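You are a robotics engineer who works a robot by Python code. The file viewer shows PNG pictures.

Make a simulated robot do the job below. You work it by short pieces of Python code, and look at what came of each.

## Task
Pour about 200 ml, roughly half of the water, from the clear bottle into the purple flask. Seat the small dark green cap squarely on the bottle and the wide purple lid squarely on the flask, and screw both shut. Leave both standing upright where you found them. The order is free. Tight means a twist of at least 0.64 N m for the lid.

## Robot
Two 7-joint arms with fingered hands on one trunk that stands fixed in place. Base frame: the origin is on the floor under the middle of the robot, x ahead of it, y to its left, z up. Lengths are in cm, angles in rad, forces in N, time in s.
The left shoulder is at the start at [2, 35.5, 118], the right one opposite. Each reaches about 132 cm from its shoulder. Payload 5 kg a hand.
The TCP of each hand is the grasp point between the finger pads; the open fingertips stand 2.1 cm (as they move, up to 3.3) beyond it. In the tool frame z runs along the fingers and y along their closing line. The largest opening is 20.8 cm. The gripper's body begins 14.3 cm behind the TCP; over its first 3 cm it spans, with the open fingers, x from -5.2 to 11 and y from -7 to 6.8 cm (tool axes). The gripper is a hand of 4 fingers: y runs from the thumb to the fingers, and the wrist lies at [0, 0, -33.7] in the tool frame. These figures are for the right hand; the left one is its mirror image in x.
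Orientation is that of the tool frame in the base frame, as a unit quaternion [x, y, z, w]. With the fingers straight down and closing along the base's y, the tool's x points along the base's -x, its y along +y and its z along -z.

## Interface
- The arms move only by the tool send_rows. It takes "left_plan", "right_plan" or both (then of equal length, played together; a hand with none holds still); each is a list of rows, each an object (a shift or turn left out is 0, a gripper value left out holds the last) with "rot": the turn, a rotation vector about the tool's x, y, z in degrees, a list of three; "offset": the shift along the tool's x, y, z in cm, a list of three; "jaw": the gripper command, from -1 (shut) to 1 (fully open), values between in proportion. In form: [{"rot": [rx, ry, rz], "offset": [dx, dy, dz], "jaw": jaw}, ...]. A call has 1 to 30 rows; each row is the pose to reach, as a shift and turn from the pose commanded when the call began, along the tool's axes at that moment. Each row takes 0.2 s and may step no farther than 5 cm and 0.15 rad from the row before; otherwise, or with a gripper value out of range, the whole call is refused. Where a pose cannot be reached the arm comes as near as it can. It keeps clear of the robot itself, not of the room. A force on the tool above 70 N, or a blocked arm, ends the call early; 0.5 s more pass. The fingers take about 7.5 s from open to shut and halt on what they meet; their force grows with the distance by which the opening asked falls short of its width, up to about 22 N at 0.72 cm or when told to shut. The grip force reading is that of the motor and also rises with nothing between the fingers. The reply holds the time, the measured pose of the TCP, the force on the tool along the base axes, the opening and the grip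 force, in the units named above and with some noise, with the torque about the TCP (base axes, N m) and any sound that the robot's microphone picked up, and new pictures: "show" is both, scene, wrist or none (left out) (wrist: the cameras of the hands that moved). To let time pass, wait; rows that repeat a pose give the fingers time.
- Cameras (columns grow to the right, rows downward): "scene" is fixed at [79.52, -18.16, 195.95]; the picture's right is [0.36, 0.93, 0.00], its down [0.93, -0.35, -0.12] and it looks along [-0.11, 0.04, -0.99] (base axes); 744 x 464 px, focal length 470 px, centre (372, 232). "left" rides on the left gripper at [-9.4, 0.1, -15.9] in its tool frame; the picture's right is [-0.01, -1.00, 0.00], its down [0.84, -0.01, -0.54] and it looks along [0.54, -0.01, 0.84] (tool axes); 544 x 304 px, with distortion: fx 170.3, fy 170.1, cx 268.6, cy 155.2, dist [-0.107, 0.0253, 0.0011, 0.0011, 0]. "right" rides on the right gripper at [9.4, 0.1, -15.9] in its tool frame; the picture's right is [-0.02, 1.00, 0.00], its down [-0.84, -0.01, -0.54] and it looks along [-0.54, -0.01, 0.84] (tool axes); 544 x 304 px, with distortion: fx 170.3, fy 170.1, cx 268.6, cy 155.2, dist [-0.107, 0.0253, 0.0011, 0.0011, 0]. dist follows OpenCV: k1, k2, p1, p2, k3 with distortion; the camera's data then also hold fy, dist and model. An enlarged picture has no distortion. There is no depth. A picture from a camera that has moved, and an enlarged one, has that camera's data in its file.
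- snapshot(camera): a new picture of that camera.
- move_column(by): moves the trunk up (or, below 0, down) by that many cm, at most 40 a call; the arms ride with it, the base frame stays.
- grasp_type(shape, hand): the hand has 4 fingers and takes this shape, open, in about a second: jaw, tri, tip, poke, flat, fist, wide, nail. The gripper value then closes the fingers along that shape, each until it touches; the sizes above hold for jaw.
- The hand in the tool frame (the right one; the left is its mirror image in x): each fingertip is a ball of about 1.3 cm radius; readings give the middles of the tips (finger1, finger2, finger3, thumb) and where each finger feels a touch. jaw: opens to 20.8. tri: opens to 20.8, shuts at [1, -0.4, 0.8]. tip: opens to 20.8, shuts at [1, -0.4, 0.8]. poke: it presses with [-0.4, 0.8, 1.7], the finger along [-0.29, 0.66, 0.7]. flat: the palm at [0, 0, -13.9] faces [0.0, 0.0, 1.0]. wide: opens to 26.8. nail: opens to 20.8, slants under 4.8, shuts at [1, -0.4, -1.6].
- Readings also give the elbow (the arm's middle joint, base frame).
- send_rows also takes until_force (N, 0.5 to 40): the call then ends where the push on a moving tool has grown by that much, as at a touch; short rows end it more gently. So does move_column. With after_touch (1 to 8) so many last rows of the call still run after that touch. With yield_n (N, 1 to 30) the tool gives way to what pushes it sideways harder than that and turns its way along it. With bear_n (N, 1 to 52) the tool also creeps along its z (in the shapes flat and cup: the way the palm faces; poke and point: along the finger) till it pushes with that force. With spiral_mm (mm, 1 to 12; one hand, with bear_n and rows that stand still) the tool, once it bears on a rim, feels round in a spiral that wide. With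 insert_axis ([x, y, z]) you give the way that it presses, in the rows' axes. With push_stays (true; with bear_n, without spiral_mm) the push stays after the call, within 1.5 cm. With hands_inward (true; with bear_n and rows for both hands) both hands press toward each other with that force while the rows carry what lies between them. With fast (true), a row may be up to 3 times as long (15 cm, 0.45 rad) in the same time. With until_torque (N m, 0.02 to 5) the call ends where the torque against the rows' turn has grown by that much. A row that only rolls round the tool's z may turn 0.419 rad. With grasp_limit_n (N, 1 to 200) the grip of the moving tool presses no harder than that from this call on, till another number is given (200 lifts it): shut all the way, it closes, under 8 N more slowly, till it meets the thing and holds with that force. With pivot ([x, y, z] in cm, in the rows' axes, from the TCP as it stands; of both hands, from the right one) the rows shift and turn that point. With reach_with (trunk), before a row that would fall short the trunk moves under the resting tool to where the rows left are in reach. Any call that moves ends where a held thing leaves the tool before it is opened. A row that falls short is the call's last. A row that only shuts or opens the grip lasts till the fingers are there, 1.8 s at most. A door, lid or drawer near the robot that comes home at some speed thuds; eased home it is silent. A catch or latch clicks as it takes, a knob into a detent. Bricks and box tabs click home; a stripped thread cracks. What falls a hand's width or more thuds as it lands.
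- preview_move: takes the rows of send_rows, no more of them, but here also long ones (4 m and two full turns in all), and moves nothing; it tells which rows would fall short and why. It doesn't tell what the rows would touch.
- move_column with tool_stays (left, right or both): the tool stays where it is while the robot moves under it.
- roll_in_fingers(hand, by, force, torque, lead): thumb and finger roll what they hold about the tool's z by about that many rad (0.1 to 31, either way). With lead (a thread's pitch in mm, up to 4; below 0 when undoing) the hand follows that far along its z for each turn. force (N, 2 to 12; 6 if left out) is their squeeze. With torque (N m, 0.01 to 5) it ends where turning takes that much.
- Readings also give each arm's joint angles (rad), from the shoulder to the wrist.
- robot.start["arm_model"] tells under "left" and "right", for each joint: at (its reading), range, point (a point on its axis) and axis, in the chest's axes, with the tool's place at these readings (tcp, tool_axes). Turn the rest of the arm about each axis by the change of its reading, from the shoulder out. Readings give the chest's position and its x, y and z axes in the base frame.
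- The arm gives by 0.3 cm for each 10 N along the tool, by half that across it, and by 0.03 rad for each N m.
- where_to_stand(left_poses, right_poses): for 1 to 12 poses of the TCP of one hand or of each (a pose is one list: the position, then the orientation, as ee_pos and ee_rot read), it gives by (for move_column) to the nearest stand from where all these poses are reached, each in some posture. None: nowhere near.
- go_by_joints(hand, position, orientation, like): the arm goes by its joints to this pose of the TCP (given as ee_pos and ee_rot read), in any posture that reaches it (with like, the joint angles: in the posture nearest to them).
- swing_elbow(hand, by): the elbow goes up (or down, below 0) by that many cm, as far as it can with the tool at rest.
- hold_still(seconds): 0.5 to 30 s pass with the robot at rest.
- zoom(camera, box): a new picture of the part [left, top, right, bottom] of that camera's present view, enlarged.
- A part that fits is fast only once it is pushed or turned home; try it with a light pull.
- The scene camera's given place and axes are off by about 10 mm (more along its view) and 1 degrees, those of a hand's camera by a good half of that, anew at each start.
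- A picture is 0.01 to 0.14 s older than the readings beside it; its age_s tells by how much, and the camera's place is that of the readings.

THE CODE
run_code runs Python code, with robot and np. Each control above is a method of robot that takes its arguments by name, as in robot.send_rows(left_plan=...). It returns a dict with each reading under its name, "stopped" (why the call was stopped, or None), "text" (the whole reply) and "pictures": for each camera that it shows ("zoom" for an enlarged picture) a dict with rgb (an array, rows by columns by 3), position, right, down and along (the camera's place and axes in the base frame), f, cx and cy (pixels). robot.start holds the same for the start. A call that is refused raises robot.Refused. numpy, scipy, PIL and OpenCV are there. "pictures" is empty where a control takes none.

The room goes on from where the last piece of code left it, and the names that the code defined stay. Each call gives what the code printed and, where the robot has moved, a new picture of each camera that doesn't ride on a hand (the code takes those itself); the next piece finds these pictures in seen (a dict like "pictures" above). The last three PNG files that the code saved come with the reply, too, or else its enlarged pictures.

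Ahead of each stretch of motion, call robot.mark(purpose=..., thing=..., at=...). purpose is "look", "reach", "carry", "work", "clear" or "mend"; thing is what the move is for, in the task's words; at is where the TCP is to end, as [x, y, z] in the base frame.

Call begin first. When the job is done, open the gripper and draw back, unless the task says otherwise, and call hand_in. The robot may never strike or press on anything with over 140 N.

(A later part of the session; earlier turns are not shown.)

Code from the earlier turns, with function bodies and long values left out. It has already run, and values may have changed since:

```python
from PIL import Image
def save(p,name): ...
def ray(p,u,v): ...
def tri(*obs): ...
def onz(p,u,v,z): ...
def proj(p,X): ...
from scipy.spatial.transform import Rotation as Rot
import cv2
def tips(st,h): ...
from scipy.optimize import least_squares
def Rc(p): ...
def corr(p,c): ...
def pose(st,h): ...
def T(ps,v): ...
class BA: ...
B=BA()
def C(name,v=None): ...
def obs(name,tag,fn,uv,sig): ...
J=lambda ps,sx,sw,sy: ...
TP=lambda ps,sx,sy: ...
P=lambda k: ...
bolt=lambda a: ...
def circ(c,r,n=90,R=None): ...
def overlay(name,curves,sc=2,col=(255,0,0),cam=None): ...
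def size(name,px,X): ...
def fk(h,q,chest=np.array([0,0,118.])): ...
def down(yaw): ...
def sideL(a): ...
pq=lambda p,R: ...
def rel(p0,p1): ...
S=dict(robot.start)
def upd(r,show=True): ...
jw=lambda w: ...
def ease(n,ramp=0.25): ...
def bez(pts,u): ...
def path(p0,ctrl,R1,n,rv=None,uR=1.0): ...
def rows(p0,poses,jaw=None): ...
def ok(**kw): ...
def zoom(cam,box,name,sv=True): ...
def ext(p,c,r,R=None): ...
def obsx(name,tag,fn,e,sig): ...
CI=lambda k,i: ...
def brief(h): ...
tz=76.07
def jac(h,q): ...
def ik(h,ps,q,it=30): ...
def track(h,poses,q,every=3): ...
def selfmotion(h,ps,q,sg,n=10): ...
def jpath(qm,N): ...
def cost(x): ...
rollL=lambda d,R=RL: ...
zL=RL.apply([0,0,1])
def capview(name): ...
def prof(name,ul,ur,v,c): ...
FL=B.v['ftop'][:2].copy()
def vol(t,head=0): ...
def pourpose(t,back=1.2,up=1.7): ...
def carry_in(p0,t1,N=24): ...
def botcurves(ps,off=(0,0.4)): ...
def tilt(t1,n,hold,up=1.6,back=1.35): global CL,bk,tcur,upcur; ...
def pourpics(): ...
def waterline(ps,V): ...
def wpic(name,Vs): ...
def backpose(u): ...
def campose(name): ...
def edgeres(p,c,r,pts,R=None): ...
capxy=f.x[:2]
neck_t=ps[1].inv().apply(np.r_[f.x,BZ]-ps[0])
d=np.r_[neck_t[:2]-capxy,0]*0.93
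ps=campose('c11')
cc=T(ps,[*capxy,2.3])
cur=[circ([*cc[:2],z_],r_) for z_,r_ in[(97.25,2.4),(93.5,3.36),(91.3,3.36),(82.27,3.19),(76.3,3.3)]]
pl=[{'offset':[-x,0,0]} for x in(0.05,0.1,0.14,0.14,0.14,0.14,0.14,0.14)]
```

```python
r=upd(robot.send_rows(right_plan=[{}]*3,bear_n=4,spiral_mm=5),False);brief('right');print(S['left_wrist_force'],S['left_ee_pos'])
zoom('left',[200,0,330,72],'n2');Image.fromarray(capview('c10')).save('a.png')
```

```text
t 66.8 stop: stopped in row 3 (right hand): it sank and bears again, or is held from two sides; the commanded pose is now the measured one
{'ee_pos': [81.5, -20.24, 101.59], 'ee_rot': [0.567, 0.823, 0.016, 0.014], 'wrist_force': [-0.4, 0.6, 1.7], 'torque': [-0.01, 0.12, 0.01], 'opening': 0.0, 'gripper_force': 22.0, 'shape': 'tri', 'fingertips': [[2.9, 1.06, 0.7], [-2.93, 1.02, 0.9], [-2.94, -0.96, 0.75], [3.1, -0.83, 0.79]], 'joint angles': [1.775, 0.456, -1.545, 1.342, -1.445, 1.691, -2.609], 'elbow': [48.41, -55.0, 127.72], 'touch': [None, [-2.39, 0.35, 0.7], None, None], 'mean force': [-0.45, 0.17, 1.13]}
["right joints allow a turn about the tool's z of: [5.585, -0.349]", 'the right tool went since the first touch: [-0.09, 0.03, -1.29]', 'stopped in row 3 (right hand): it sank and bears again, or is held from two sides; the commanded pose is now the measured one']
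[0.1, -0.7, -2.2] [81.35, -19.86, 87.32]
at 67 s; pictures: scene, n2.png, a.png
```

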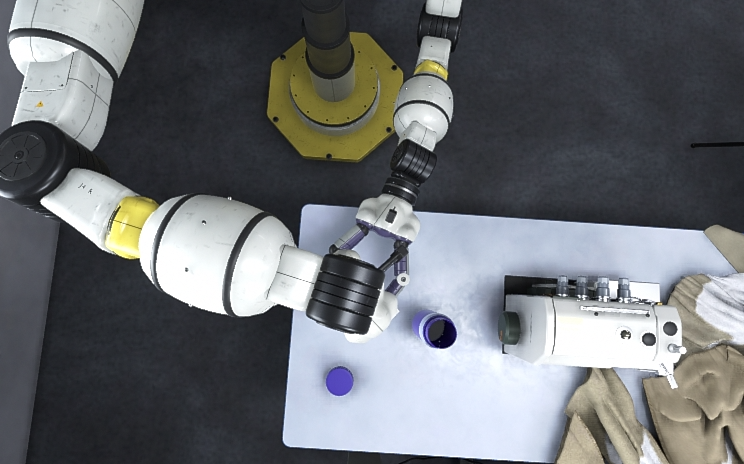

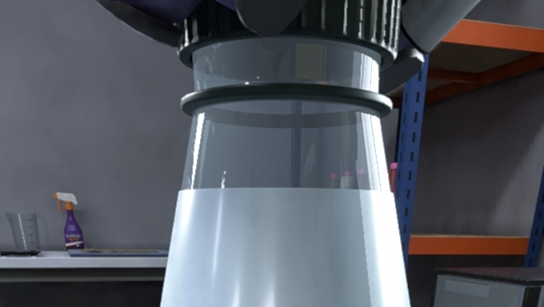

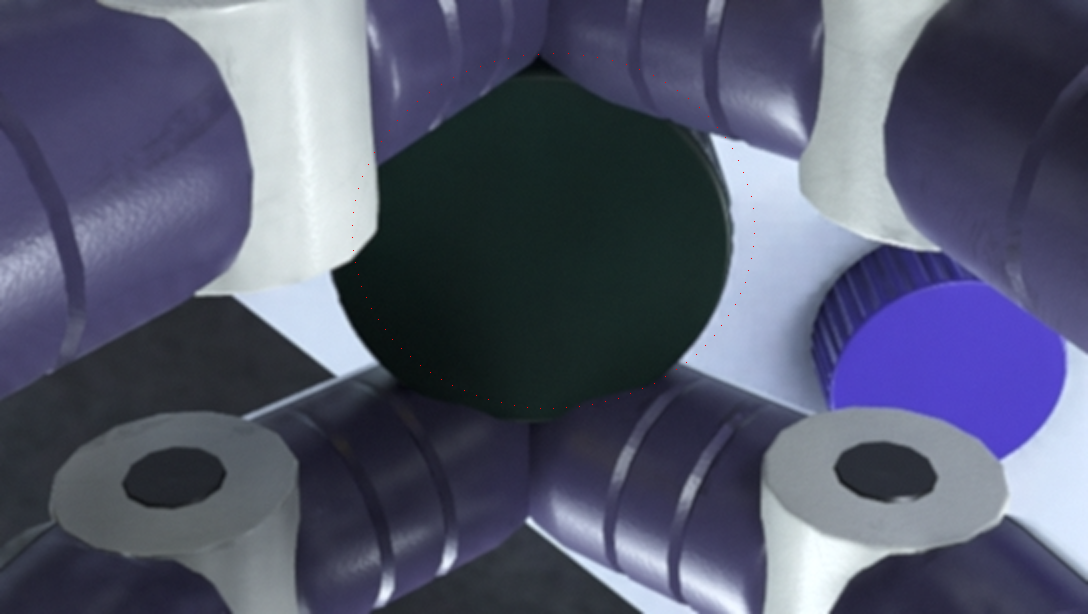

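```python
zoom('left',[222,0,318,54],'n4',False)
ps=pose(S,'right')
im=overlay('n4',[],3)[:520,350:1400]
Image.fromarray((255*(im/255.)**0.6).astype(np.uint8)).save('a.png')
print(ps[1].apply([0,0,1]))
```

```text
[ 0.04121809  0.01046764 -0.99909534]
at 67 s; pictures: a.png
```

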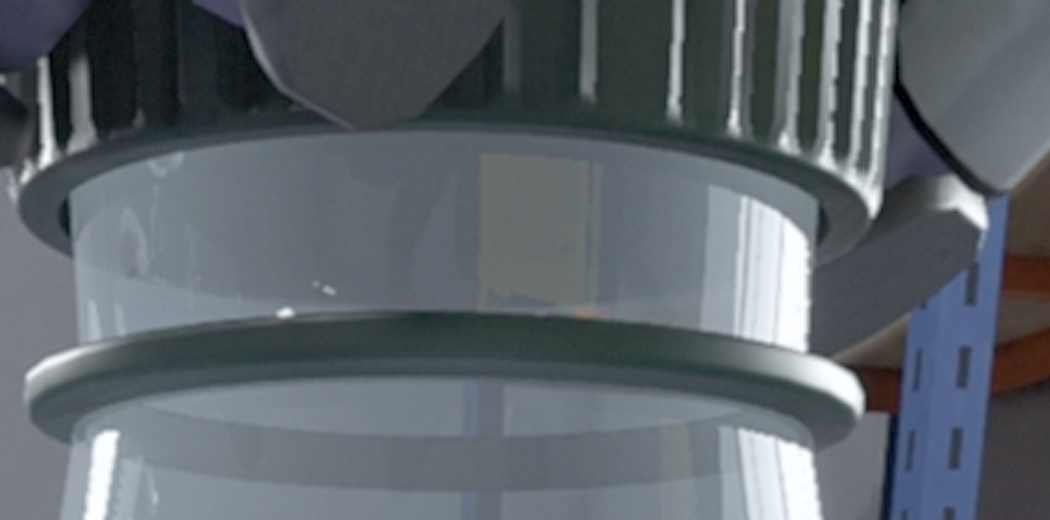

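```python
def turn(ang,n,c,level=False,ramp=0.15,**kw):
    p0=pose(S,'right');c=np.array(c,float)
    zt=p0[1].apply([0,0,1]);lv=np.cross(zt,[0,0,-1]) if level else np.zeros(3)
    piv=T(p0,c);ps=[]
    for i,e in enumerate(ease(n,ramp)):
        R=Rot.from_rotvec(lv*min(1,(i+1)/2))*p0[1]*Rot.from_rotvec([0,0,ang*e]);ps.append((piv-R.apply(c),R))
    pl=rows(p0,ps)
    if not ok(right_plan=pl):return
    r=upd(robot.send_rows(right_plan=pl,**kw),False);brief('right');print('left',S['left_wrist_force'],S['left_torque'])
    d=(p0[1].inv()*pose(S,'right')[1]).as_rotvec()[2];print('turned',round(d%(2*np.pi),2))
def neckpic(name):
    zoom('left',[222,0,318,54],name,False);im=overlay(name,[],3)[:520,350:1400];return (255*(im/255.)**0.6).astype(np.uint8)
turn(1.55,12,[-0.15,-0.08,1.3],level=True,bear_n=3,until_torque=0.3)
Image.fromarray(neckpic('n5')).save('a.png');Image.fromarray(capview('c10')).save('b.png')
```

```text
n 12 max step 0.05 0.144
t 69.7 stop: None
{'ee_pos': [81.68, -20.46, 101.59], 'ee_rot': [0.982, 0.191, -0.002, 0.0], 'wrist_force': [-2.9, 0.9, 2.5], 'torque': [-0.02, 0.08, 0.04], 'opening': 0.0, 'gripper_force': 22.3, 'shape': 'tri', 'fingertips': [[2.9, 1.06, 0.7], [-2.92, 1.0, 0.7], [-2.94, -0.96, 0.75], [3.1, -0.83, 0.79]], 'joint angles': [1.796, 0.428, -1.59, 1.281, -1.391, 1.703, -1.093], 'elbow': [48.71, -53.45, 128.5], 'touch': [None, [-2.39, 0.35, 0.7], None, None], 'mean force': [-0.45, 0.17, 1.13]}
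["right joints allow a turn about the tool's z of: [4.189, -1.92]"]
left [2.4, -1.3, -0.7] [0.07, 0.24, -0.03]
turned 1.55
at 70 s; pictures: scene, a.png, b.png
```

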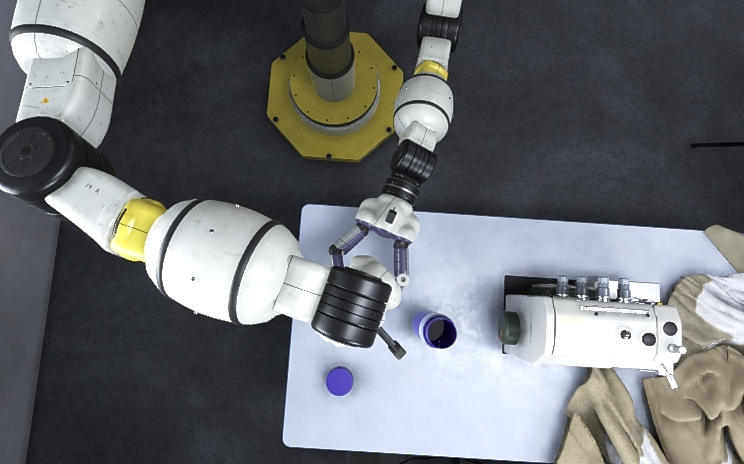

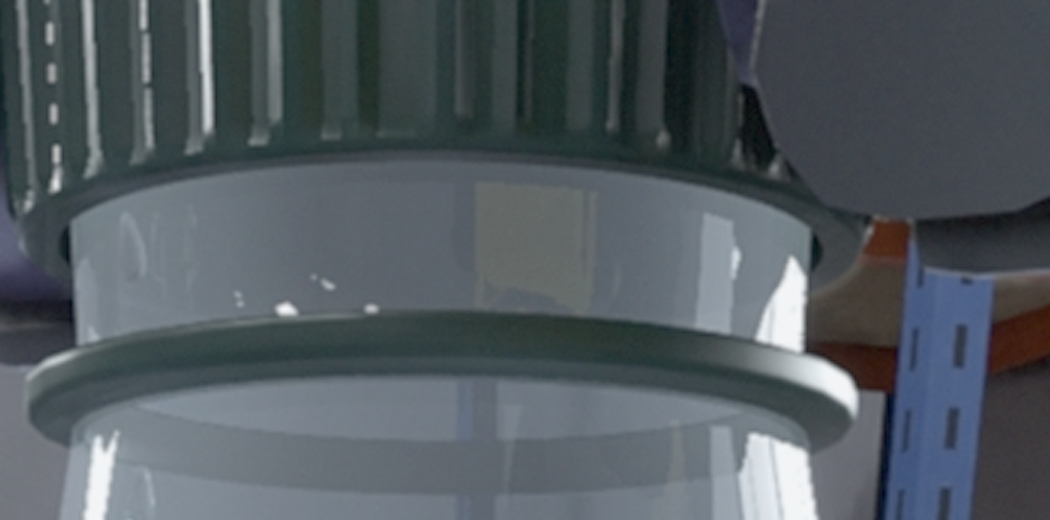

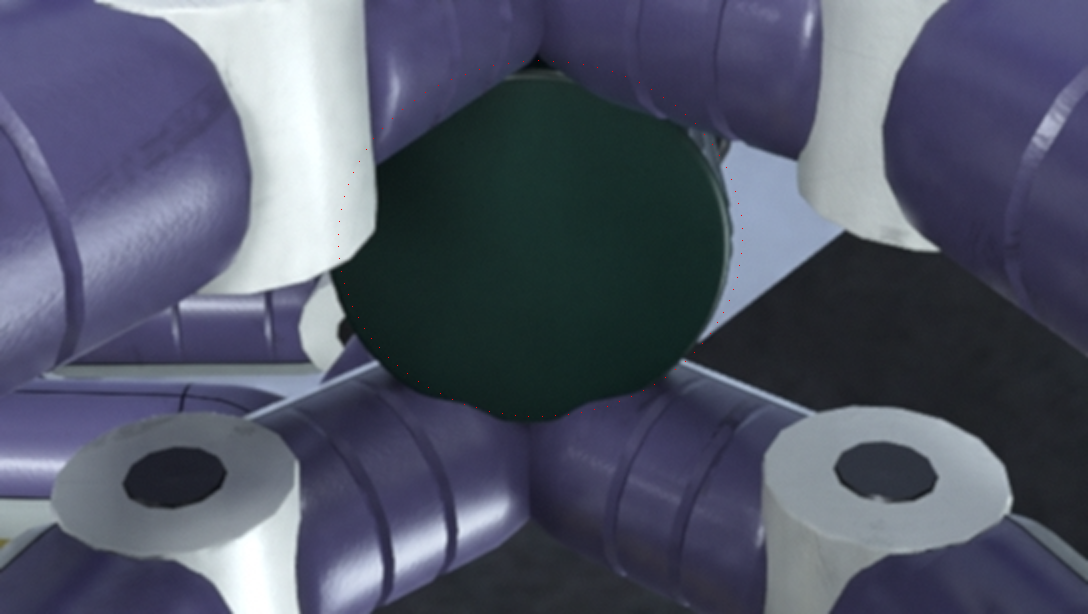

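```python
def turn(ang,n,c,level=False,ramp=0.15,shift=(0,0,0),jaw=None,**kw):
    p0=pose(S,'right');c=np.array(c,float)
    zt=p0[1].apply([0,0,1]);lv=np.cross(zt,[0,0,-1]) if level else np.zeros(3)
    piv=T(p0,c);ps=[]
    for i,e in enumerate(ease(n,ramp)):
        k=min(1,(i+1)/3)
        R=Rot.from_rotvec(lv*k)*p0[1]*Rot.from_rotvec([0,0,ang*e]);ps.append((piv+np.array(shift)*k-R.apply(c),R))
    pl=rows(p0,ps,jaw)
    if not ok(right_plan=pl):return
    r=upd(robot.send_rows(right_plan=pl,**kw),False);brief('right');print('left',S['left_wrist_force'],S['left_torque'])
    d=(p0[1].inv()*pose(S,'right')[1]).as_rotvec()[2];print('turned',round(d%(2*np.pi),2))
turn(4.05,30,[-0.13,-0.07,1.3],ramp=0.1,shift=(-0.12,0.05,0),bear_n=3,until_torque=0.3)
Image.fromarray(neckpic('n6')).save('a.png');Image.fromarray(capview('c10')).save('b.png')
```

```text
n 30 max step 0.05 0.145
right hand would fall short: row 23, 24, 25, 26, 27, 28, 29, 30 (row 23: joint 7 at its end (1 is at the shoulder); short by 0.1 cm and 1.152 rad; another posture of the arm reaches the last pose; with reach_with the robot looks for a place from which the rows are in reach)
right fingertips at the last pose, as now bent (base frame): [[79.4, -17.8, 100.7], [84.4, -20.8, 100.8], [83.4, -22.5, 100.7], [78.3, -19.4, 100.7]]
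at 70 s; pictures: scene, a.png, b.png
```

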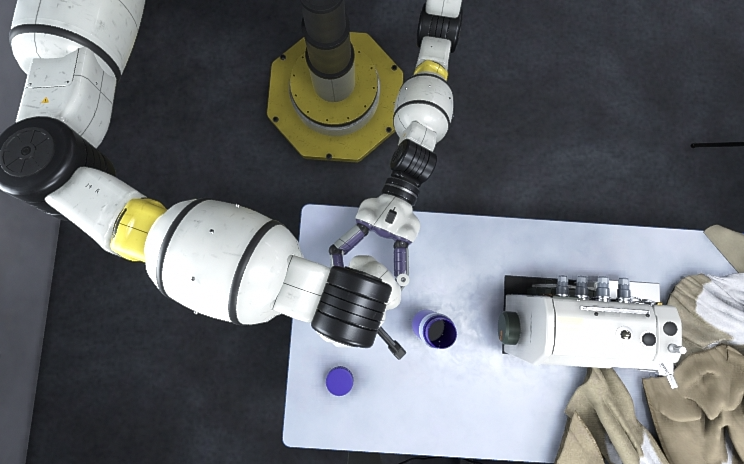

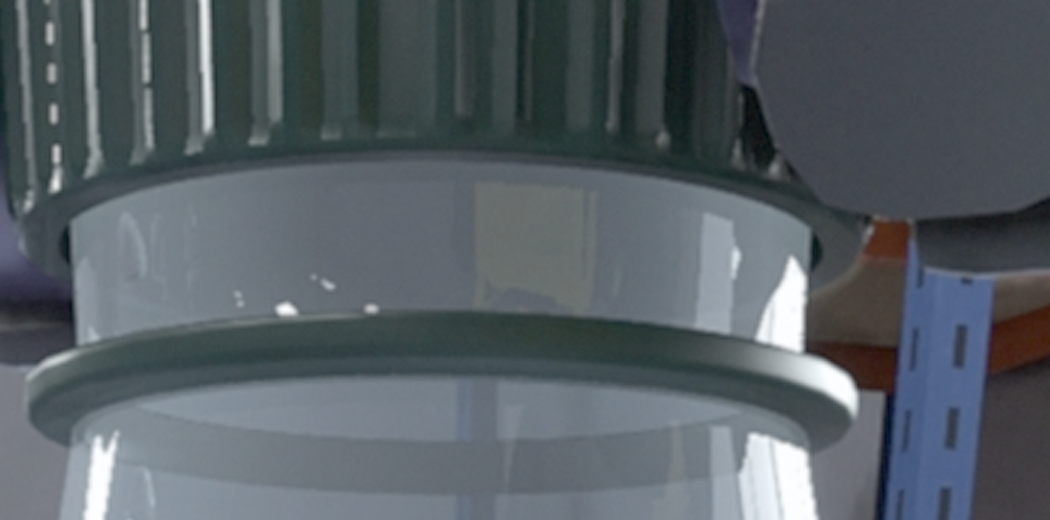

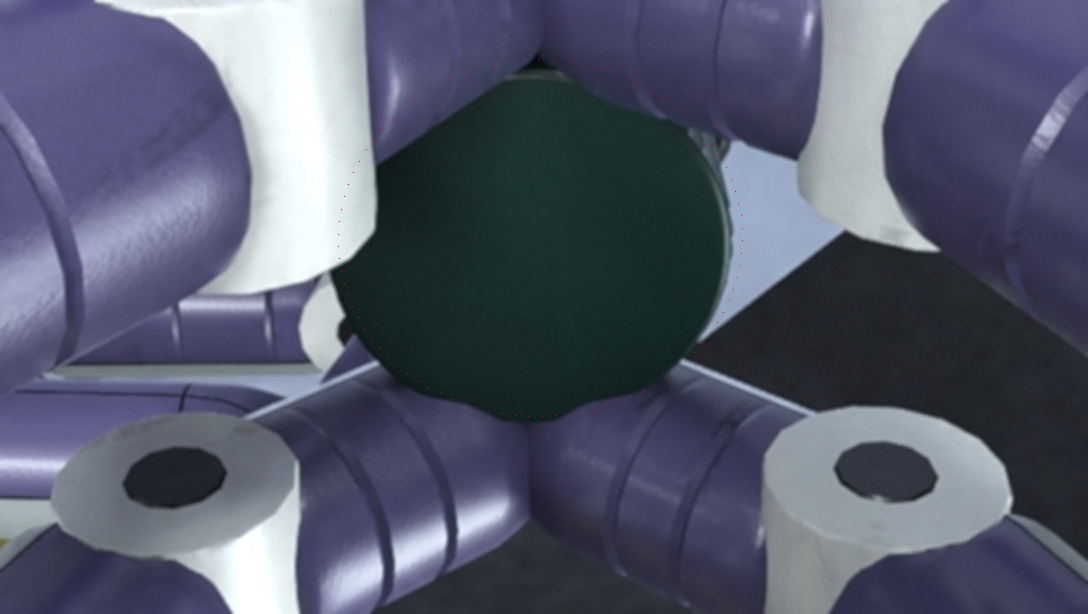

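```python
_rows=rows
def rows(p0,poses,jaw=None):
    out=_rows(p0,poses,jaw);prev=np.zeros(3)
    for o in out:
        v=np.array(o['rot']);n=np.linalg.norm(v)
        if n>90:
            w=v*(n-360)/n
            if np.linalg.norm(w-prev)<np.linalg.norm(v-prev):v=w
        o['rot']=[float(x) for x in v];prev=v
    return out
turn(4.0,30,[-0.13,-0.07,1.3],ramp=0.1,shift=(-0.12,0.05,0),bear_n=3,until_torque=0.3)
Image.fromarray(neckpic('n6')).save('a.png');Image.fromarray(capview('c10')).save('b.png')
```

```text
n 30 max step 0.05 0.144
t 75.0 stop: stopped in row 24 (right hand): the torque grew by the amount asked; the commanded pose is now the measured one
{'ee_pos': [81.27, -20.32, 101.33], 'ee_rot': [-0.216, 0.976, 0.0, 0.001], 'wrist_force': [-0.3, 0.4, 2.0], 'torque': [0.08, -0.03, 0.17], 'opening': 0.0, 'gripper_force': 22.1, 'shape': 'tri', 'fingertips': [[2.89, 0.99, 0.74], [-2.92, 1.27, 0.83], [-2.86, -0.83, 0.67], [3.09, -0.95, 0.77]], 'joint angles': [1.873, 0.431, -1.721, 1.302, -1.304, 1.621, 1.993], 'elbow': [47.59, -53.51, 131.54], 'touch': [None, [-2.39, 0.35, 0.7], None, None], 'mean force': [-0.45, 0.17, 1.13]}
["right joints allow a turn about the tool's z of: [1.047, -4.887]", 'stopped in row 24 (right hand): the torque grew by the amount asked; the commanded pose is now the measured one']
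left [-0.6, -1.1, -4.5] [0.01, -0.02, -0.13]
turned 3.09
at 75 s; pictures: scene, a.png, b.png
```

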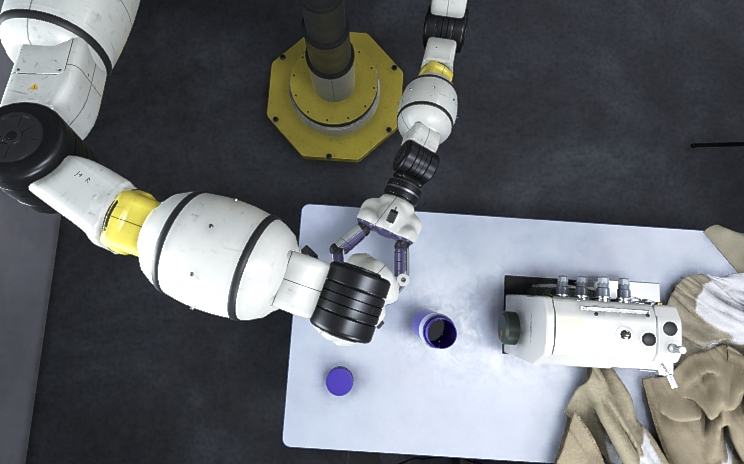

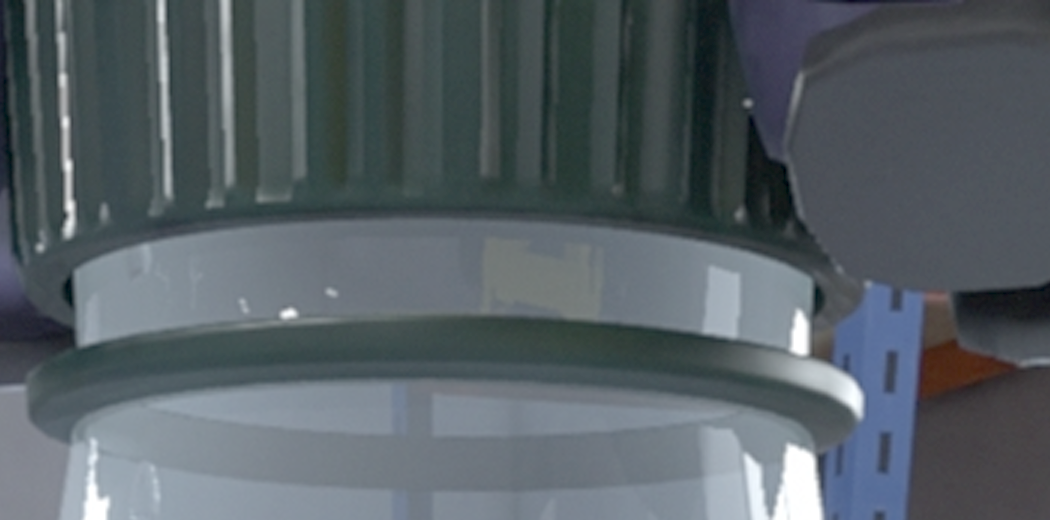

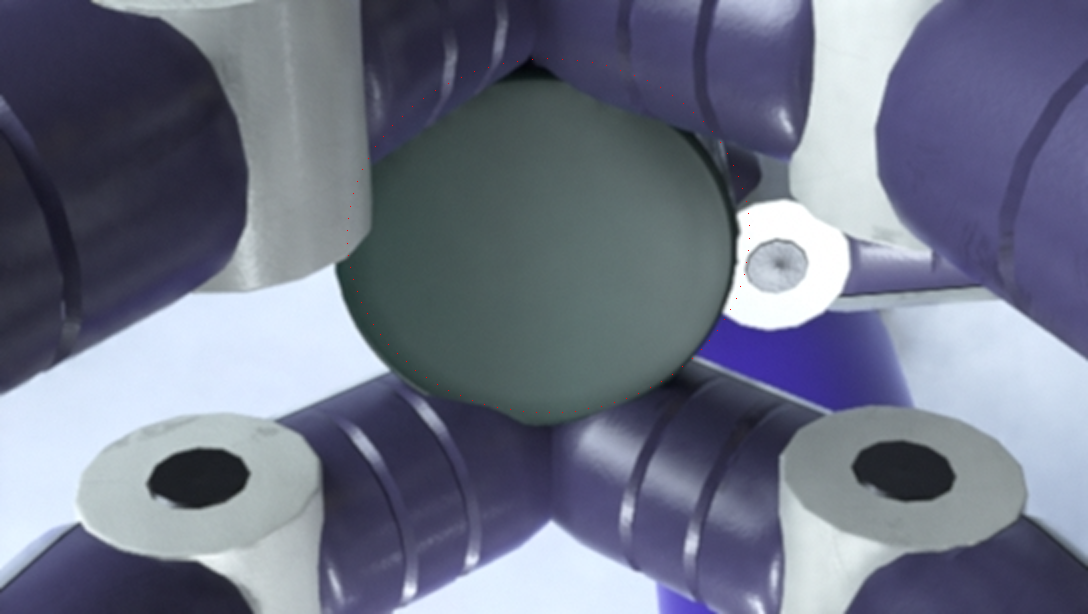

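```python
turn(0.7,12,[-0.13,-0.02,1.3],ramp=0.1,bear_n=3,until_torque=0.42)
Image.fromarray(np.vstack([overlay('n6',[],3)[:380,350:1400],(neckpic('n7'),overlay('n7',[],3)[:380,350:1400])[1]])).save('a.png');Image.fromarray(capview('c12')).save('b.png')
```

```text
n 12 max step 0.01 0.062
t 76.4 stop: stopped in row 4 (right hand): the torque grew by the amount asked; the commanded pose is now the measured one
{'ee_pos': [81.28, -20.33, 101.32], 'ee_rot': [-0.147, 0.989, 0.001, 0.0], 'wrist_force': [-0.3, 0.3, 1.1], 'torque': [0.06, -0.02, 0.44], 'opening': 0.0, 'gripper_force': 22.4, 'shape': 'tri', 'fingertips': [[2.89, 0.99, 0.74], [-2.92, 1.27, 0.83], [-2.97, -0.7, 0.79], [3.09, -0.95, 0.77]], 'joint angles': [1.876, 0.429, -1.728, 1.3, -1.297, 1.62, 2.131], 'elbow': [47.94, -53.26, 131.59], 'touch': [None, [-2.39, 0.35, 0.7], None, None], 'mean force': [-0.45, 0.17, 1.13]}
["right joints allow a turn about the tool's z of: [0.873, -5.061]", 'stopped in row 4 (right hand): the torque grew by the amount asked; the commanded pose is now the measured one']
left [0.7, -0.1, -4.3] [-0.01, 0.01, -0.41]
turned 0.14
at 76 s; pictures: scene, a.png, b.png
```

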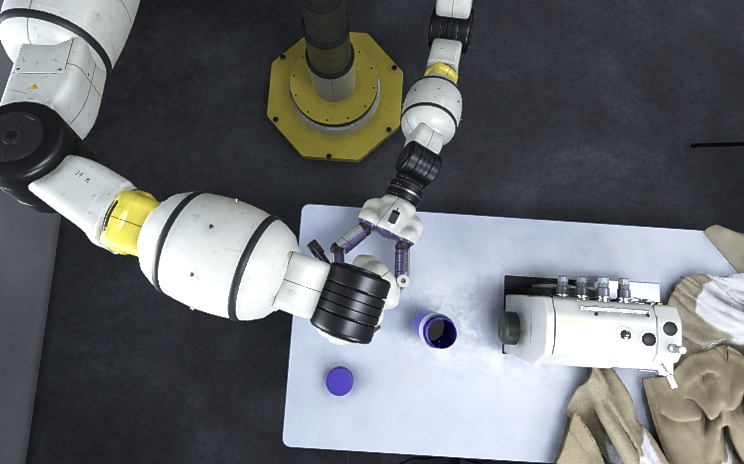

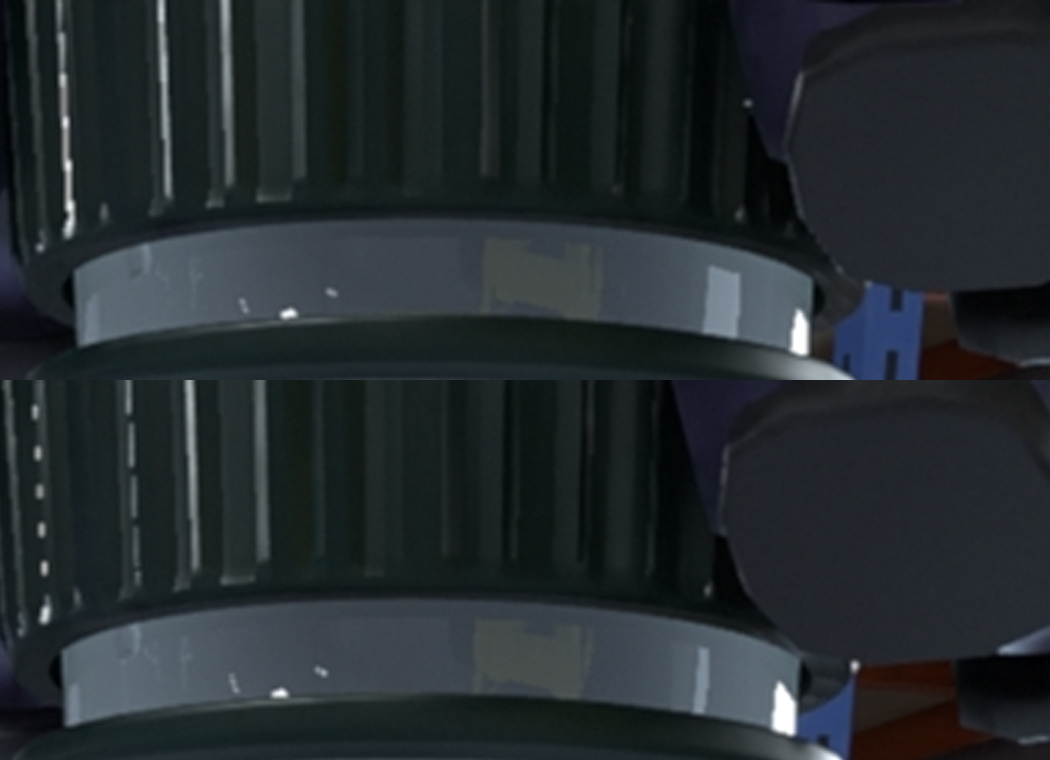

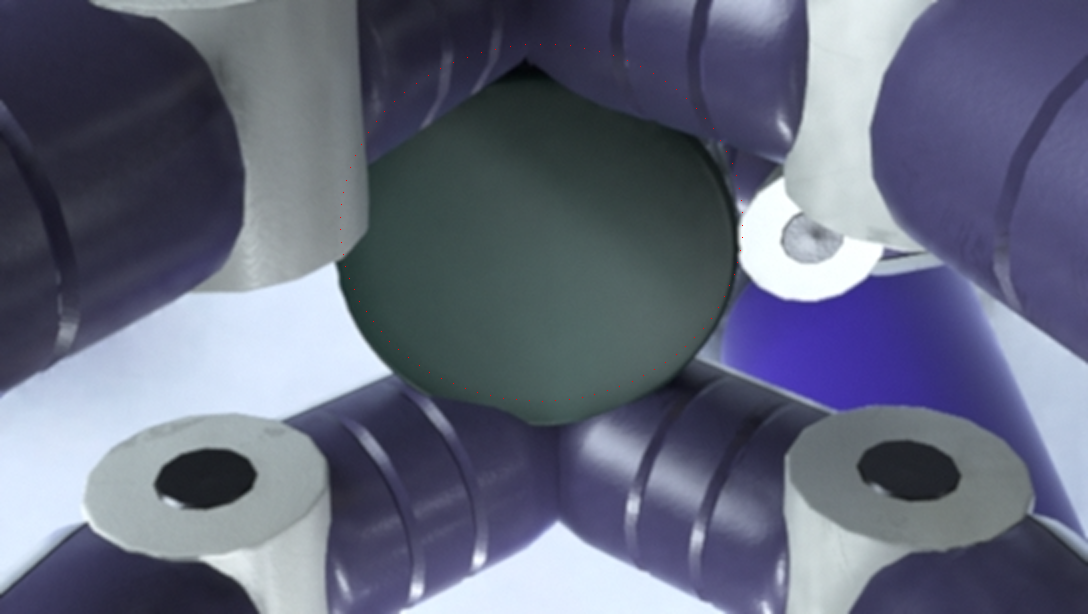

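```python
zoom('left',[0,100,130,220],'m1');zoom('scene',[470,265,594,375],'m2')
LID=B.v['lid'].copy();BOTc=np.array([81.55,-20.3])
def leanR(yaw,deg):
    u=np.r_[LID[:2]-[2,-35.5],0];u/=np.linalg.norm(u)
    return Rot.from_rotvec(np.cross([0,0,-1],u)*np.radians(deg))*down(yaw)
for dg in(1,2,3,4,5):
    R=leanR(347,dg);print(dg,R.apply([0,0,1]).round(3),robot.where_to_stand(right_poses=[pq([*LID[:2],78.6],R),pq([*LID[:2],84],R)])['text'])
aF=-22;RF=sideL(aF);zF=RF.apply([0,0,1]);gF=np.r_[FL,89.0]-0.6*zF;preF=gF-7.5*zF
pl0=pose(S,'left');pr0=pose(S,'right')
PLs=[pl0]*6+path(pl0,[pl0[0]-17*zL,preF-14*zF,preF],RF,19)
def clear(ps,c,r,ztop,w):
    y=w/2+1.3;pts=[(sx*2.9,sy*a,b,rr_) for sx in(-1,1) for sy in(-1,1) for a,b,rr_ in[(y,0.8,1.5),(0.85*y+2.4,-2.5,1.6),(0.55*y+4.8,-7.5,1.8),(5,-14,2.6)]]+[(9.4,0,-16,2.5),(-9.4,0,-16,2.5)]
    out=[]
    for p in ps:
        X=T(p,np.array(pts)[:,:3]);out.append(round(float((np.hypot(np.maximum(0,np.linalg.norm(X[:,:2]-c,axis=1)-r),np.maximum(0,X[:,2]-ztop))-np.array(pts)[:,3]).min()),1))
    return out
print(clear(PLs,BOTc,3.4,101.4,10.5));print(clear(PLs,FL,3.8,99.9,10.5))
print(robot.preview_move(left_plan=rows(pl0,PLs+[(gF,RF),(gF-4*zF+[0,0,1.5],RF),(gF-8.5*zF,RF)]))['text'])
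```

```text
1 [ 0.017  0.001 -1.   ] by: None
2 [ 0.035  0.001 -0.999] by: None
3 [ 0.052  0.002 -0.999] by: None
4 [ 0.07   0.003 -0.998] by: None
5 [ 0.087  0.003 -0.996] by: None
[1.5, 1.5, 1.5, 1.5, 1.5, 1.5, 1.5, 1.6, 2.1, 2.7, 3.5, 4.5, 5.5, 6.6, 7.5, 8.2, 8.5, 8.4, 7.9, 7.3, 6.7, 6.3, 5.7, 5.3, 5.1]
[5.9, 5.9, 5.9, 5.9, 5.9, 5.9, 6.0, 6.3, 6.9, 7.6, 8.2, 8.9, 9.7, 10.6, 11.3, 11.7, 11.6, 11.0, 10.1, 8.9, 7.6, 6.4, 5.4, 4.7, 4.5]
n 28 max step 7.5 0.027
left hand would fall short: row 21, 22, 23, 24, 25, 26, 27, 28 (row 21: the arm would meet the robot's body; short by 0.4 cm and 0.0 rad; another posture of the arm reaches the last pose; with reach_with the robot looks for a place from which the rows are in reach)
left fingertips at the last pose, as now bent (base frame): [[88.3, 0.3, 92.0], [88.3, 0.3, 86.2], [85.3, -7.5, 86.2], [85.3, -7.5, 92.0]]
at 76 s; pictures: scene, m1.png, m2.png
```

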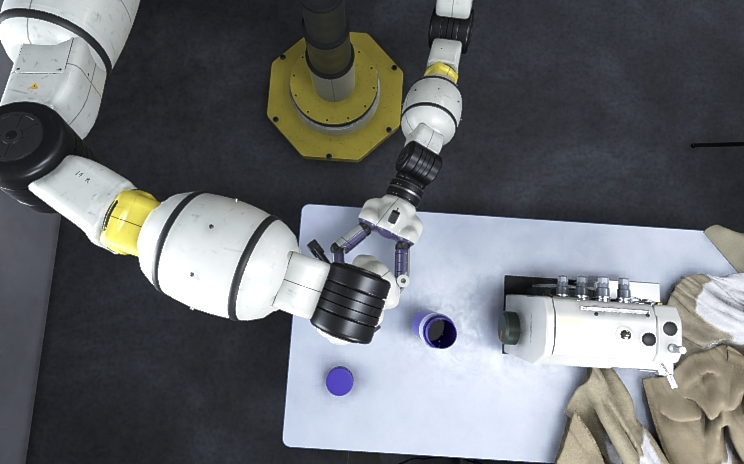

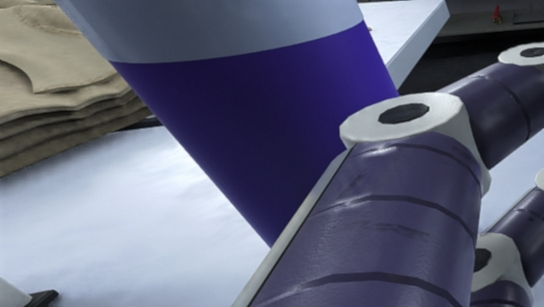

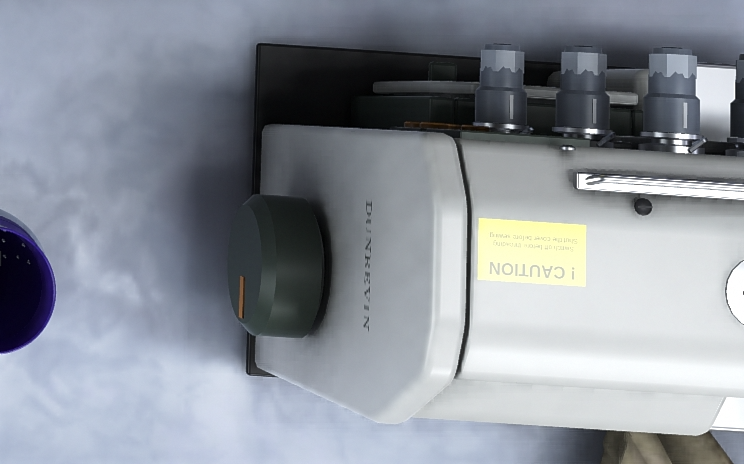

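```python
K=np.array([[170.3,0,268.6],[0,170.1,155.2],[0,0,1]]);Dd=np.array([-0.107,0.0253,0.0011,0.0011,0])
u=cv2.undistortPointsIter(np.array([[[57,137.]]]),K,Dd,None,None,(3,50,1e-6)).ravel()
p=dict(C('b1'));p.update(f=1,cx=0,cy=0)
print('wheel mark',tri((p,*u),(C('m2'),242,298)))
def pv(**kw): return robot.preview_move(**kw)['text'].split('\n')[0][:230]
def lidpath(dg,N=20,yaw=347):
    R=leanR(yaw,dg);g=np.r_[LID[:2],tz+1.75]-R.apply([0,0,0.8]);pre=g+[0,0,4.5]
    return path(pr0,[pr0[0]+[0,0,12],pre+[0,0,28],pre],R,N,rv=[0,0,-np.radians(yaw-197)]),g,R
for dg in(0,2,3,4,6,8,10):
    ps,g,R=lidpath(dg);print(dg,pv(right_plan=rows(pr0,ps+[(g,R)])),robot.where_to_stand(right_poses=[pq(g,R)])['text'])
def flaskpath(aF,zz=89):
    RF=sideL(aF);zF=RF.apply([0,0,1]);gF=np.r_[FL,zz]-0.6*zF;preF=gF-7.5*zF
    return path(pl0,[pl0[0]-14*zL,preF-9*zF,preF],RF,19),gF,RF,zF
for aF in(-26,-30,-34,-38):
    ps,gF,RF,zF=flaskpath(aF);print(aF,pv(left_plan=rows(pl0,ps+[(gF-k*zF,RF) for k in(5,2.5,0,3,6,9)])))
```

```text
wheel mark (array([102.03,   7.42,  86.29]), [0.06, 0.06])
n 21 max step 4.5 0.16
0 every row is in reach by: None
n 21 max step 4.5 0.16
2 every row is in reach by: None
n 21 max step 4.5 0.16
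3 every row is in reach by: None
n 21 max step 4.5 0.16
4 every row is in reach by: None
n 21 max step 4.5 0.16
6 every row is in reach by: None
n 21 max step 4.5 0.16
8 every row is in reach by: 0.0
n 21 max step 4.5 0.16
10 every row is in reach by: 0.0
n 25 max step 3.0 0.023
-26 left hand would fall short: row 21, 22, 23 (row 21: the arm would meet the robot's body; short by 2.2 cm and 0.0 rad; another posture of the arm reaches the last pose; with reach_with the robot looks for a place from which the row
n 25 max step 3.0 0.018
-30 every row is in reach
n 25 max step 3.0 0.014
-34 every row is in reach
n 25 max step 3.0 0.009
-38 every row is in reach
at 76 s; pictures: scene
```

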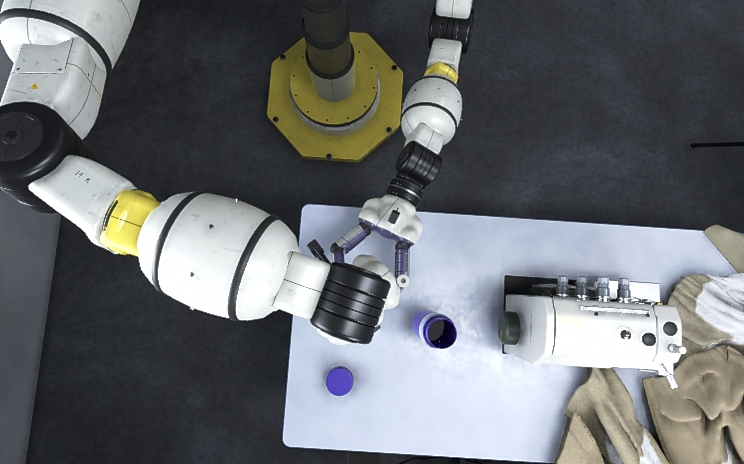

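```python
psR,gLid,RLid=lidpath(0,23);psL,gF,RF,zF=flaskpath(-34)
print(clear(psL,BOTc,3.4,101.4,11),clear(psL,FL,3.8,99.9,11));print(clear(psR,BOTc,2.3,101.4,7.5),clear(psR,FL,3.8,99.9,7.5))
print([p[0].round(1) for p in psR[:12]])
PRs=[pr0]+psR;PLs=[pl0]*5+psL
lp=rows(pl0,PLs,jw(11));del lp[0]['jaw']
rp=rows(pr0,PRs,[jw(2.8)]+[jw(7.5)]*23)
print(pv(left_plan=lp,right_plan=rp))
```

```text
[1.8, 1.9, 2.2, 2.6, 3.1, 3.7, 4.3, 5.0, 5.7, 6.3, 6.9, 7.5, 7.9, 8.2, 8.3, 8.2, 7.9, 7.6, 7.5] [5.7, 6.0, 6.5, 7.0, 7.1, 7.3, 7.5, 7.6, 7.8, 7.9, 7.9, 7.9, 7.8, 7.5, 6.9, 6.2, 5.4, 4.9, 4.7]
[1.9, 1.9, 2.2, 2.7, 3.5, 4.3, 4.6, 4.5, 4.3, 4.6, 5.3, 6.2, 7.3, 8.8, 10.4, 10.2, 8.7, 7.6, 7.2, 7.3, 7.6, 7.9, 8.0] [9.3, 9.6, 10.2, 10.9, 11.7, 12.2, 12.6, 12.9, 13.2, 13.7, 14.4, 14.3, 14.4, 14.4, 14.1, 13.5, 13.0, 12.6, 12.2, 12.0, 11.8, 11.8, 11.8]
[array([ 81.3, -20.3, 101.6]), array([ 81.3, -20.4, 102.5]), array([ 81.6, -20.5, 103.9]), array([ 82.3, -21. , 105.6]), array([ 83.6, -21.8, 107.1]), array([ 85.3, -22.9, 108. ]), array([ 87.2, -24.1, 108.2]), array([ 89.1, -25.2, 107.8]), array([ 90.9, -26.4, 106.9]), array([ 92.5, -27.4, 105.7]), array([ 93.9, -28.2, 104.1]), array([ 95.1, -29. , 102.4])]
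n 24 max step 1.79 0.014
n 24 max step 2.27 0.139
every row is in reach
at 76 s; pictures: scene
```

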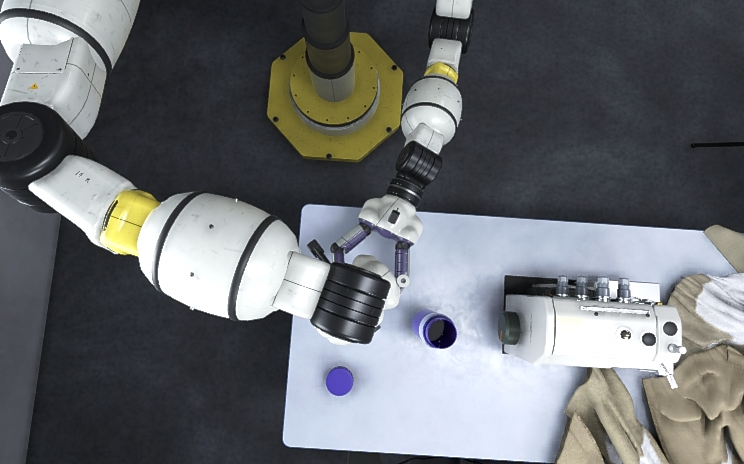

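```python
robot.mark(purpose='reach',thing='wide purple lid',at=[float(x) for x in gLid])
r=upd(robot.send_rows(left_plan=lp,right_plan=rp,show='wrist'),False);brief('left');brief('right');print(psR[-1][0],psL[-1][0],S['chest position'])
Image.fromarray(np.hstack([r['pictures']['left']['rgb'],r['pictures']['right']['rgb']])).save('l.png')
zoom('right',[215,85,325,155],'d3',False);zoom('left',[215,10,325,80],'f4',False)
cur=[circ(LID,3.3),circ(B.v['ftop'],2.98)]
Image.fromarray(np.vstack([overlay('d3',cur),overlay('f4',cur)])).save('a.png')
```

```text
t 82.4 stop: None
{'ee_pos': [87.7, -2.18, 89.03], 'ee_rot': [0.203, 0.678, -0.202, 0.677], 'wrist_force': [-0.1, -0.1, -0.7], 'torque': [-0.02, -0.03, 0.01], 'opening': 10.98, 'gripper_force': 0.0, 'shape': 'jaw', 'fingertips': [[-2.92, 6.77, 0.85], [2.84, 6.8, 0.91], [2.9, -6.84, 0.82], [-2.92, -6.75, 0.7]], 'joint angles': [0.278, -0.049, -0.344, 1.789, -2.663, 0.534, -1.943], 'elbow': [19.19, 31.97, 70.22], 'mean force': [0.51, -0.11, -2.48], 'touch': [[-2.97, 3.17, 0.72], [2.97, 3.1, 0.72], [2.93, -3.32, 0.79], [-2.87, -3.33, 0.77]]}
["left joints allow a turn about the tool's z of: [1.396, -0.698]", "right joints allow a turn about the tool's z of: [4.014, -1.92]"]
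t 82.4 stop: None
{'ee_pos': [99.46, -31.9, 83.22], 'ee_rot': [0.993, -0.12, 0.001, 0.002], 'wrist_force': [0.8, -0.1, 1.1], 'torque': [0.04, 0.05, 0.01], 'opening': 7.44, 'gripper_force': 0.0, 'shape': 'tri', 'fingertips': [[2.95, 5.01, 0.86], [-2.86, 5.0, 0.81], [-3.01, -5.08, 0.93], [2.98, -4.97, 0.84]], 'joint angles': [1.581, 0.154, -1.674, 0.401, -1.478, 1.539, -1.084], 'elbow': [53.19, -39.7, 118.19], 'touch': [None, [-2.39, 0.35, 0.7], None, None], 'mean force': [-0.45, 0.17, 1.13]}
["left joints allow a turn about the tool's z of: [1.396, -0.698]", "right joints allow a turn about the tool's z of: [4.014, -1.92]"]
[ 99.47756341 -31.74540161  83.12      ] [87.99970858 -2.21500606 89.        ] [-0.0, 0.04, 118.03]
at 82 s; pictures: scene, l.png, a.png
```

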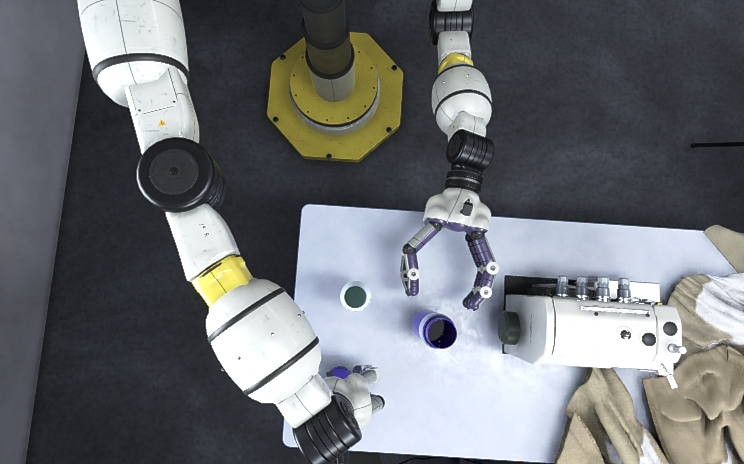

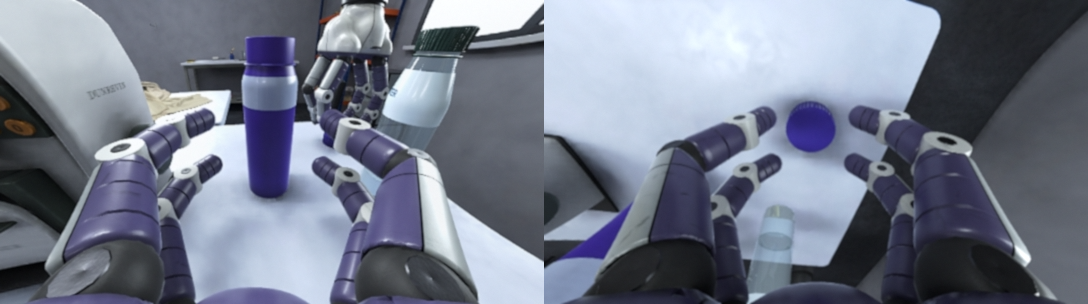

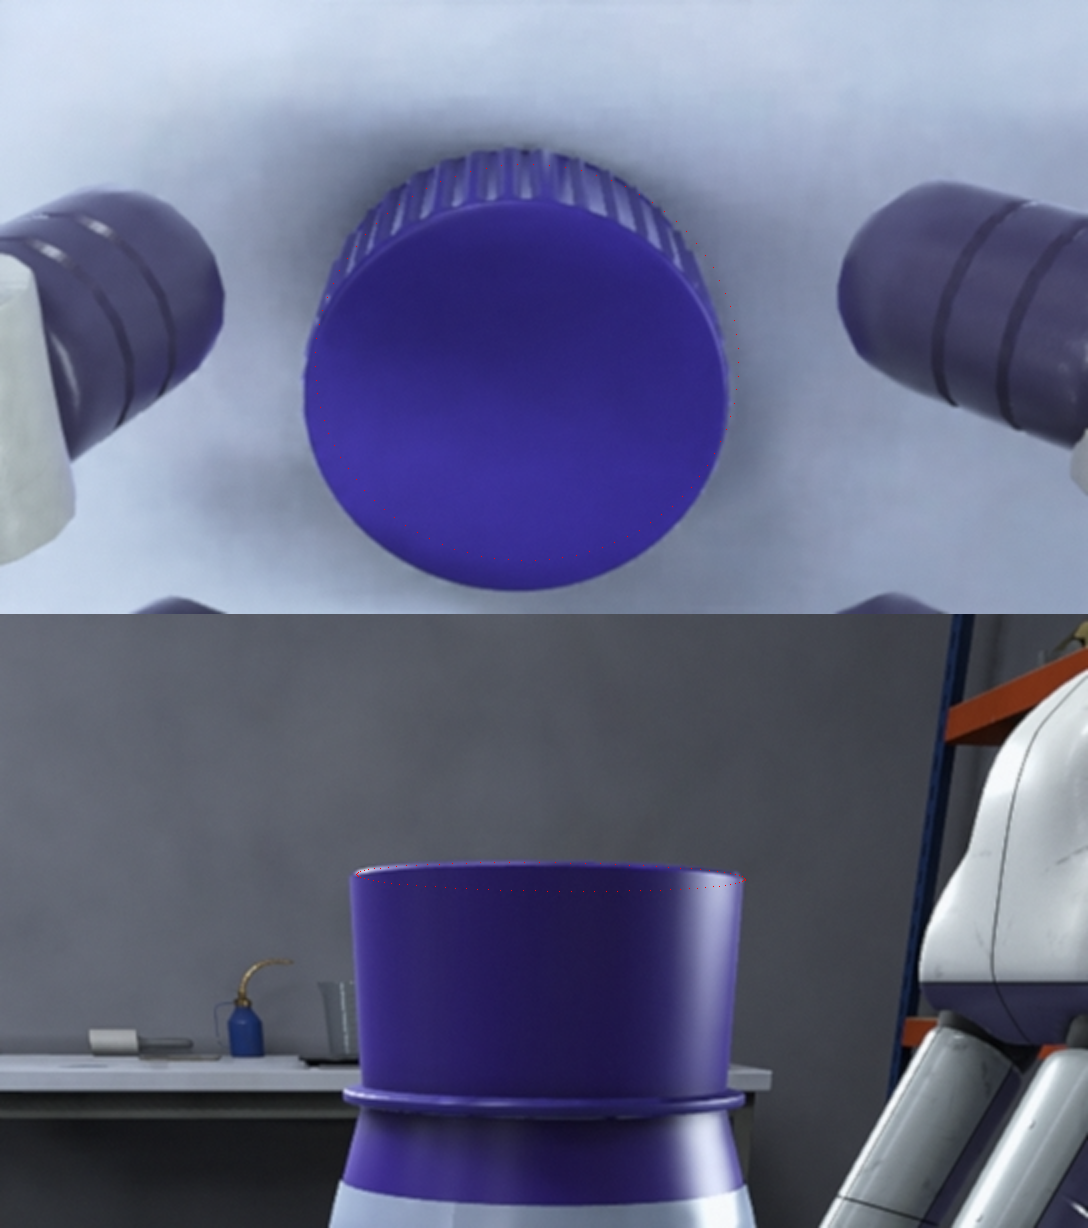

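```python
def upd(r,show=True):
    S.clear();S.update({k:v for k,v in r.items() if k!='pictures'})
    if show: print(r['text'])
    return r
p=C('d3');cp=campose('d3')
f=least_squares(lambda x:np.r_[ext(p,[x[0],x[1],tz+x[2]],x[3])-np.array([304,196,728,592])/2,ext(p,[x[0],x[1],tz],x[3])[1]-148/2],[*LID[:2],2.7,3.3]);print(f.x,f.fun.round(1),cp[0])
LIDH,LIDR=f.x[2:]
pr0=pose(S,'right');pl0=pose(S,'left')
d=f.x[:2]-cp[0][:2];print(d)
gR=np.r_[pr0[0][:2]+d,78.65+pr0[0][2]-(pr0[0][2]+cp[0][2])/2]
cl=campose('f4');print(cl[0]);pl0=((pl0[0]+cl[0])/2,pl0[1])
psR=path(pr0,[gR+[0,0,2.5],gR],pr0[1],8);psL=path(pl0,[gF-4*zF,gF],RF,8)
rp=rows(pr0,psR+[psR[-1]]*2,[jw(6.2)]*8+[-1]*2);lp=rows(pl0,psL+[psL[-1]]*2,[jw(9.4)]*8+[-1]*2)
if abs(LIDH-2.7)<0.4 and ok(left_plan=lp,right_plan=rp):
    r=upd(robot.send_rows(left_plan=lp,right_plan=rp,show='wrist'),False);brief('left');brief('right')
    Image.fromarray(np.hstack([r['pictures']['left']['rgb'],r['pictures']['right']['rgb']])).save('l.png')
    zoom('right',[210,105,330,185],'d4',False);cp=campose('d4')
    Image.fromarray(overlay('d4',[circ([*cp[0][:2],tz+LIDH],LIDR)])).save('a.png');zoom('scene',[380,270,510,365],'s6')
```

```text
[ 99.10418659 -31.47035637   2.70363682   3.32559926] [-0.5  0.5  0.5 -0.6 -0. ] [ 99.44022688 -31.84900637  83.36298296]
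[-0.3360403  0.37865  ]
[87.78050109 -2.06378757 89.05051377]
n 10 max step 0.71 0.0
n 10 max step 1.17 0.002
t 86.2 stop: None
{'ee_pos': [94.3, -6.4, 89.07], 'ee_rot': [0.207, 0.675, -0.207, 0.678], 'wrist_force': [-0.1, -1.2, -0.6], 'mean force': [0.83, -1.42, 0.34], 'torque': [0.01, -0.08, -0.01], 'opening': 6.83, 'gripper_force': 21.9, 'shape': 'jaw', 'fingertips': [[-2.92, 4.53, 0.76], [2.89, 4.4, 0.84], [2.95, -4.59, 0.71], [-2.95, -4.57, 0.81]], 'touch': [[-2.9, 3.57, 0.62], [2.94, 3.47, 0.66], [2.9, -3.7, 0.96], [-2.93, -3.73, 0.87]], 'joint angles': [0.414, -0.082, -0.377, 1.581, -2.634, 0.454, -1.955], 'elbow': [25.49, 29.82, 72.82]}
["left joints allow a turn about the tool's z of: [1.396, -0.698]", "right joints allow a turn about the tool's z of: [4.014, -1.92]"]
t 86.2 stop: None
{'ee_pos': [99.15, -31.46, 78.47], 'ee_rot': [0.993, -0.12, 0.001, 0.002], 'wrist_force': [0.7, -0.3, -0.5], 'mean force': [-0.08, -0.18, 0.0], 'torque': [-0.04, -0.05, -0.04], 'opening': 4.01, 'gripper_force': 22.0, 'shape': 'tri', 'fingertips': [[2.94, 2.81, 0.73], [-2.88, 2.75, 0.77], [-2.92, -3.33, 0.69], [3.12, -3.05, 0.72]], 'touch': [[2.27, 2.11, 0.7], [-2.29, 2.1, 0.74], [-2.33, -2.5, 0.7], [2.36, -2.22, 0.67]], 'joint angles': [1.534, 0.154, -1.677, 0.414, -1.487, 1.492, -1.072], 'elbow': [53.13, -39.65, 115.76]}
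["left joints allow a turn about the tool's z of: [1.396, -0.698]", "right joints allow a turn about the tool's z of: [4.014, -1.92]"]
at 86 s; pictures: scene, l.png, a.png, s6.png
```

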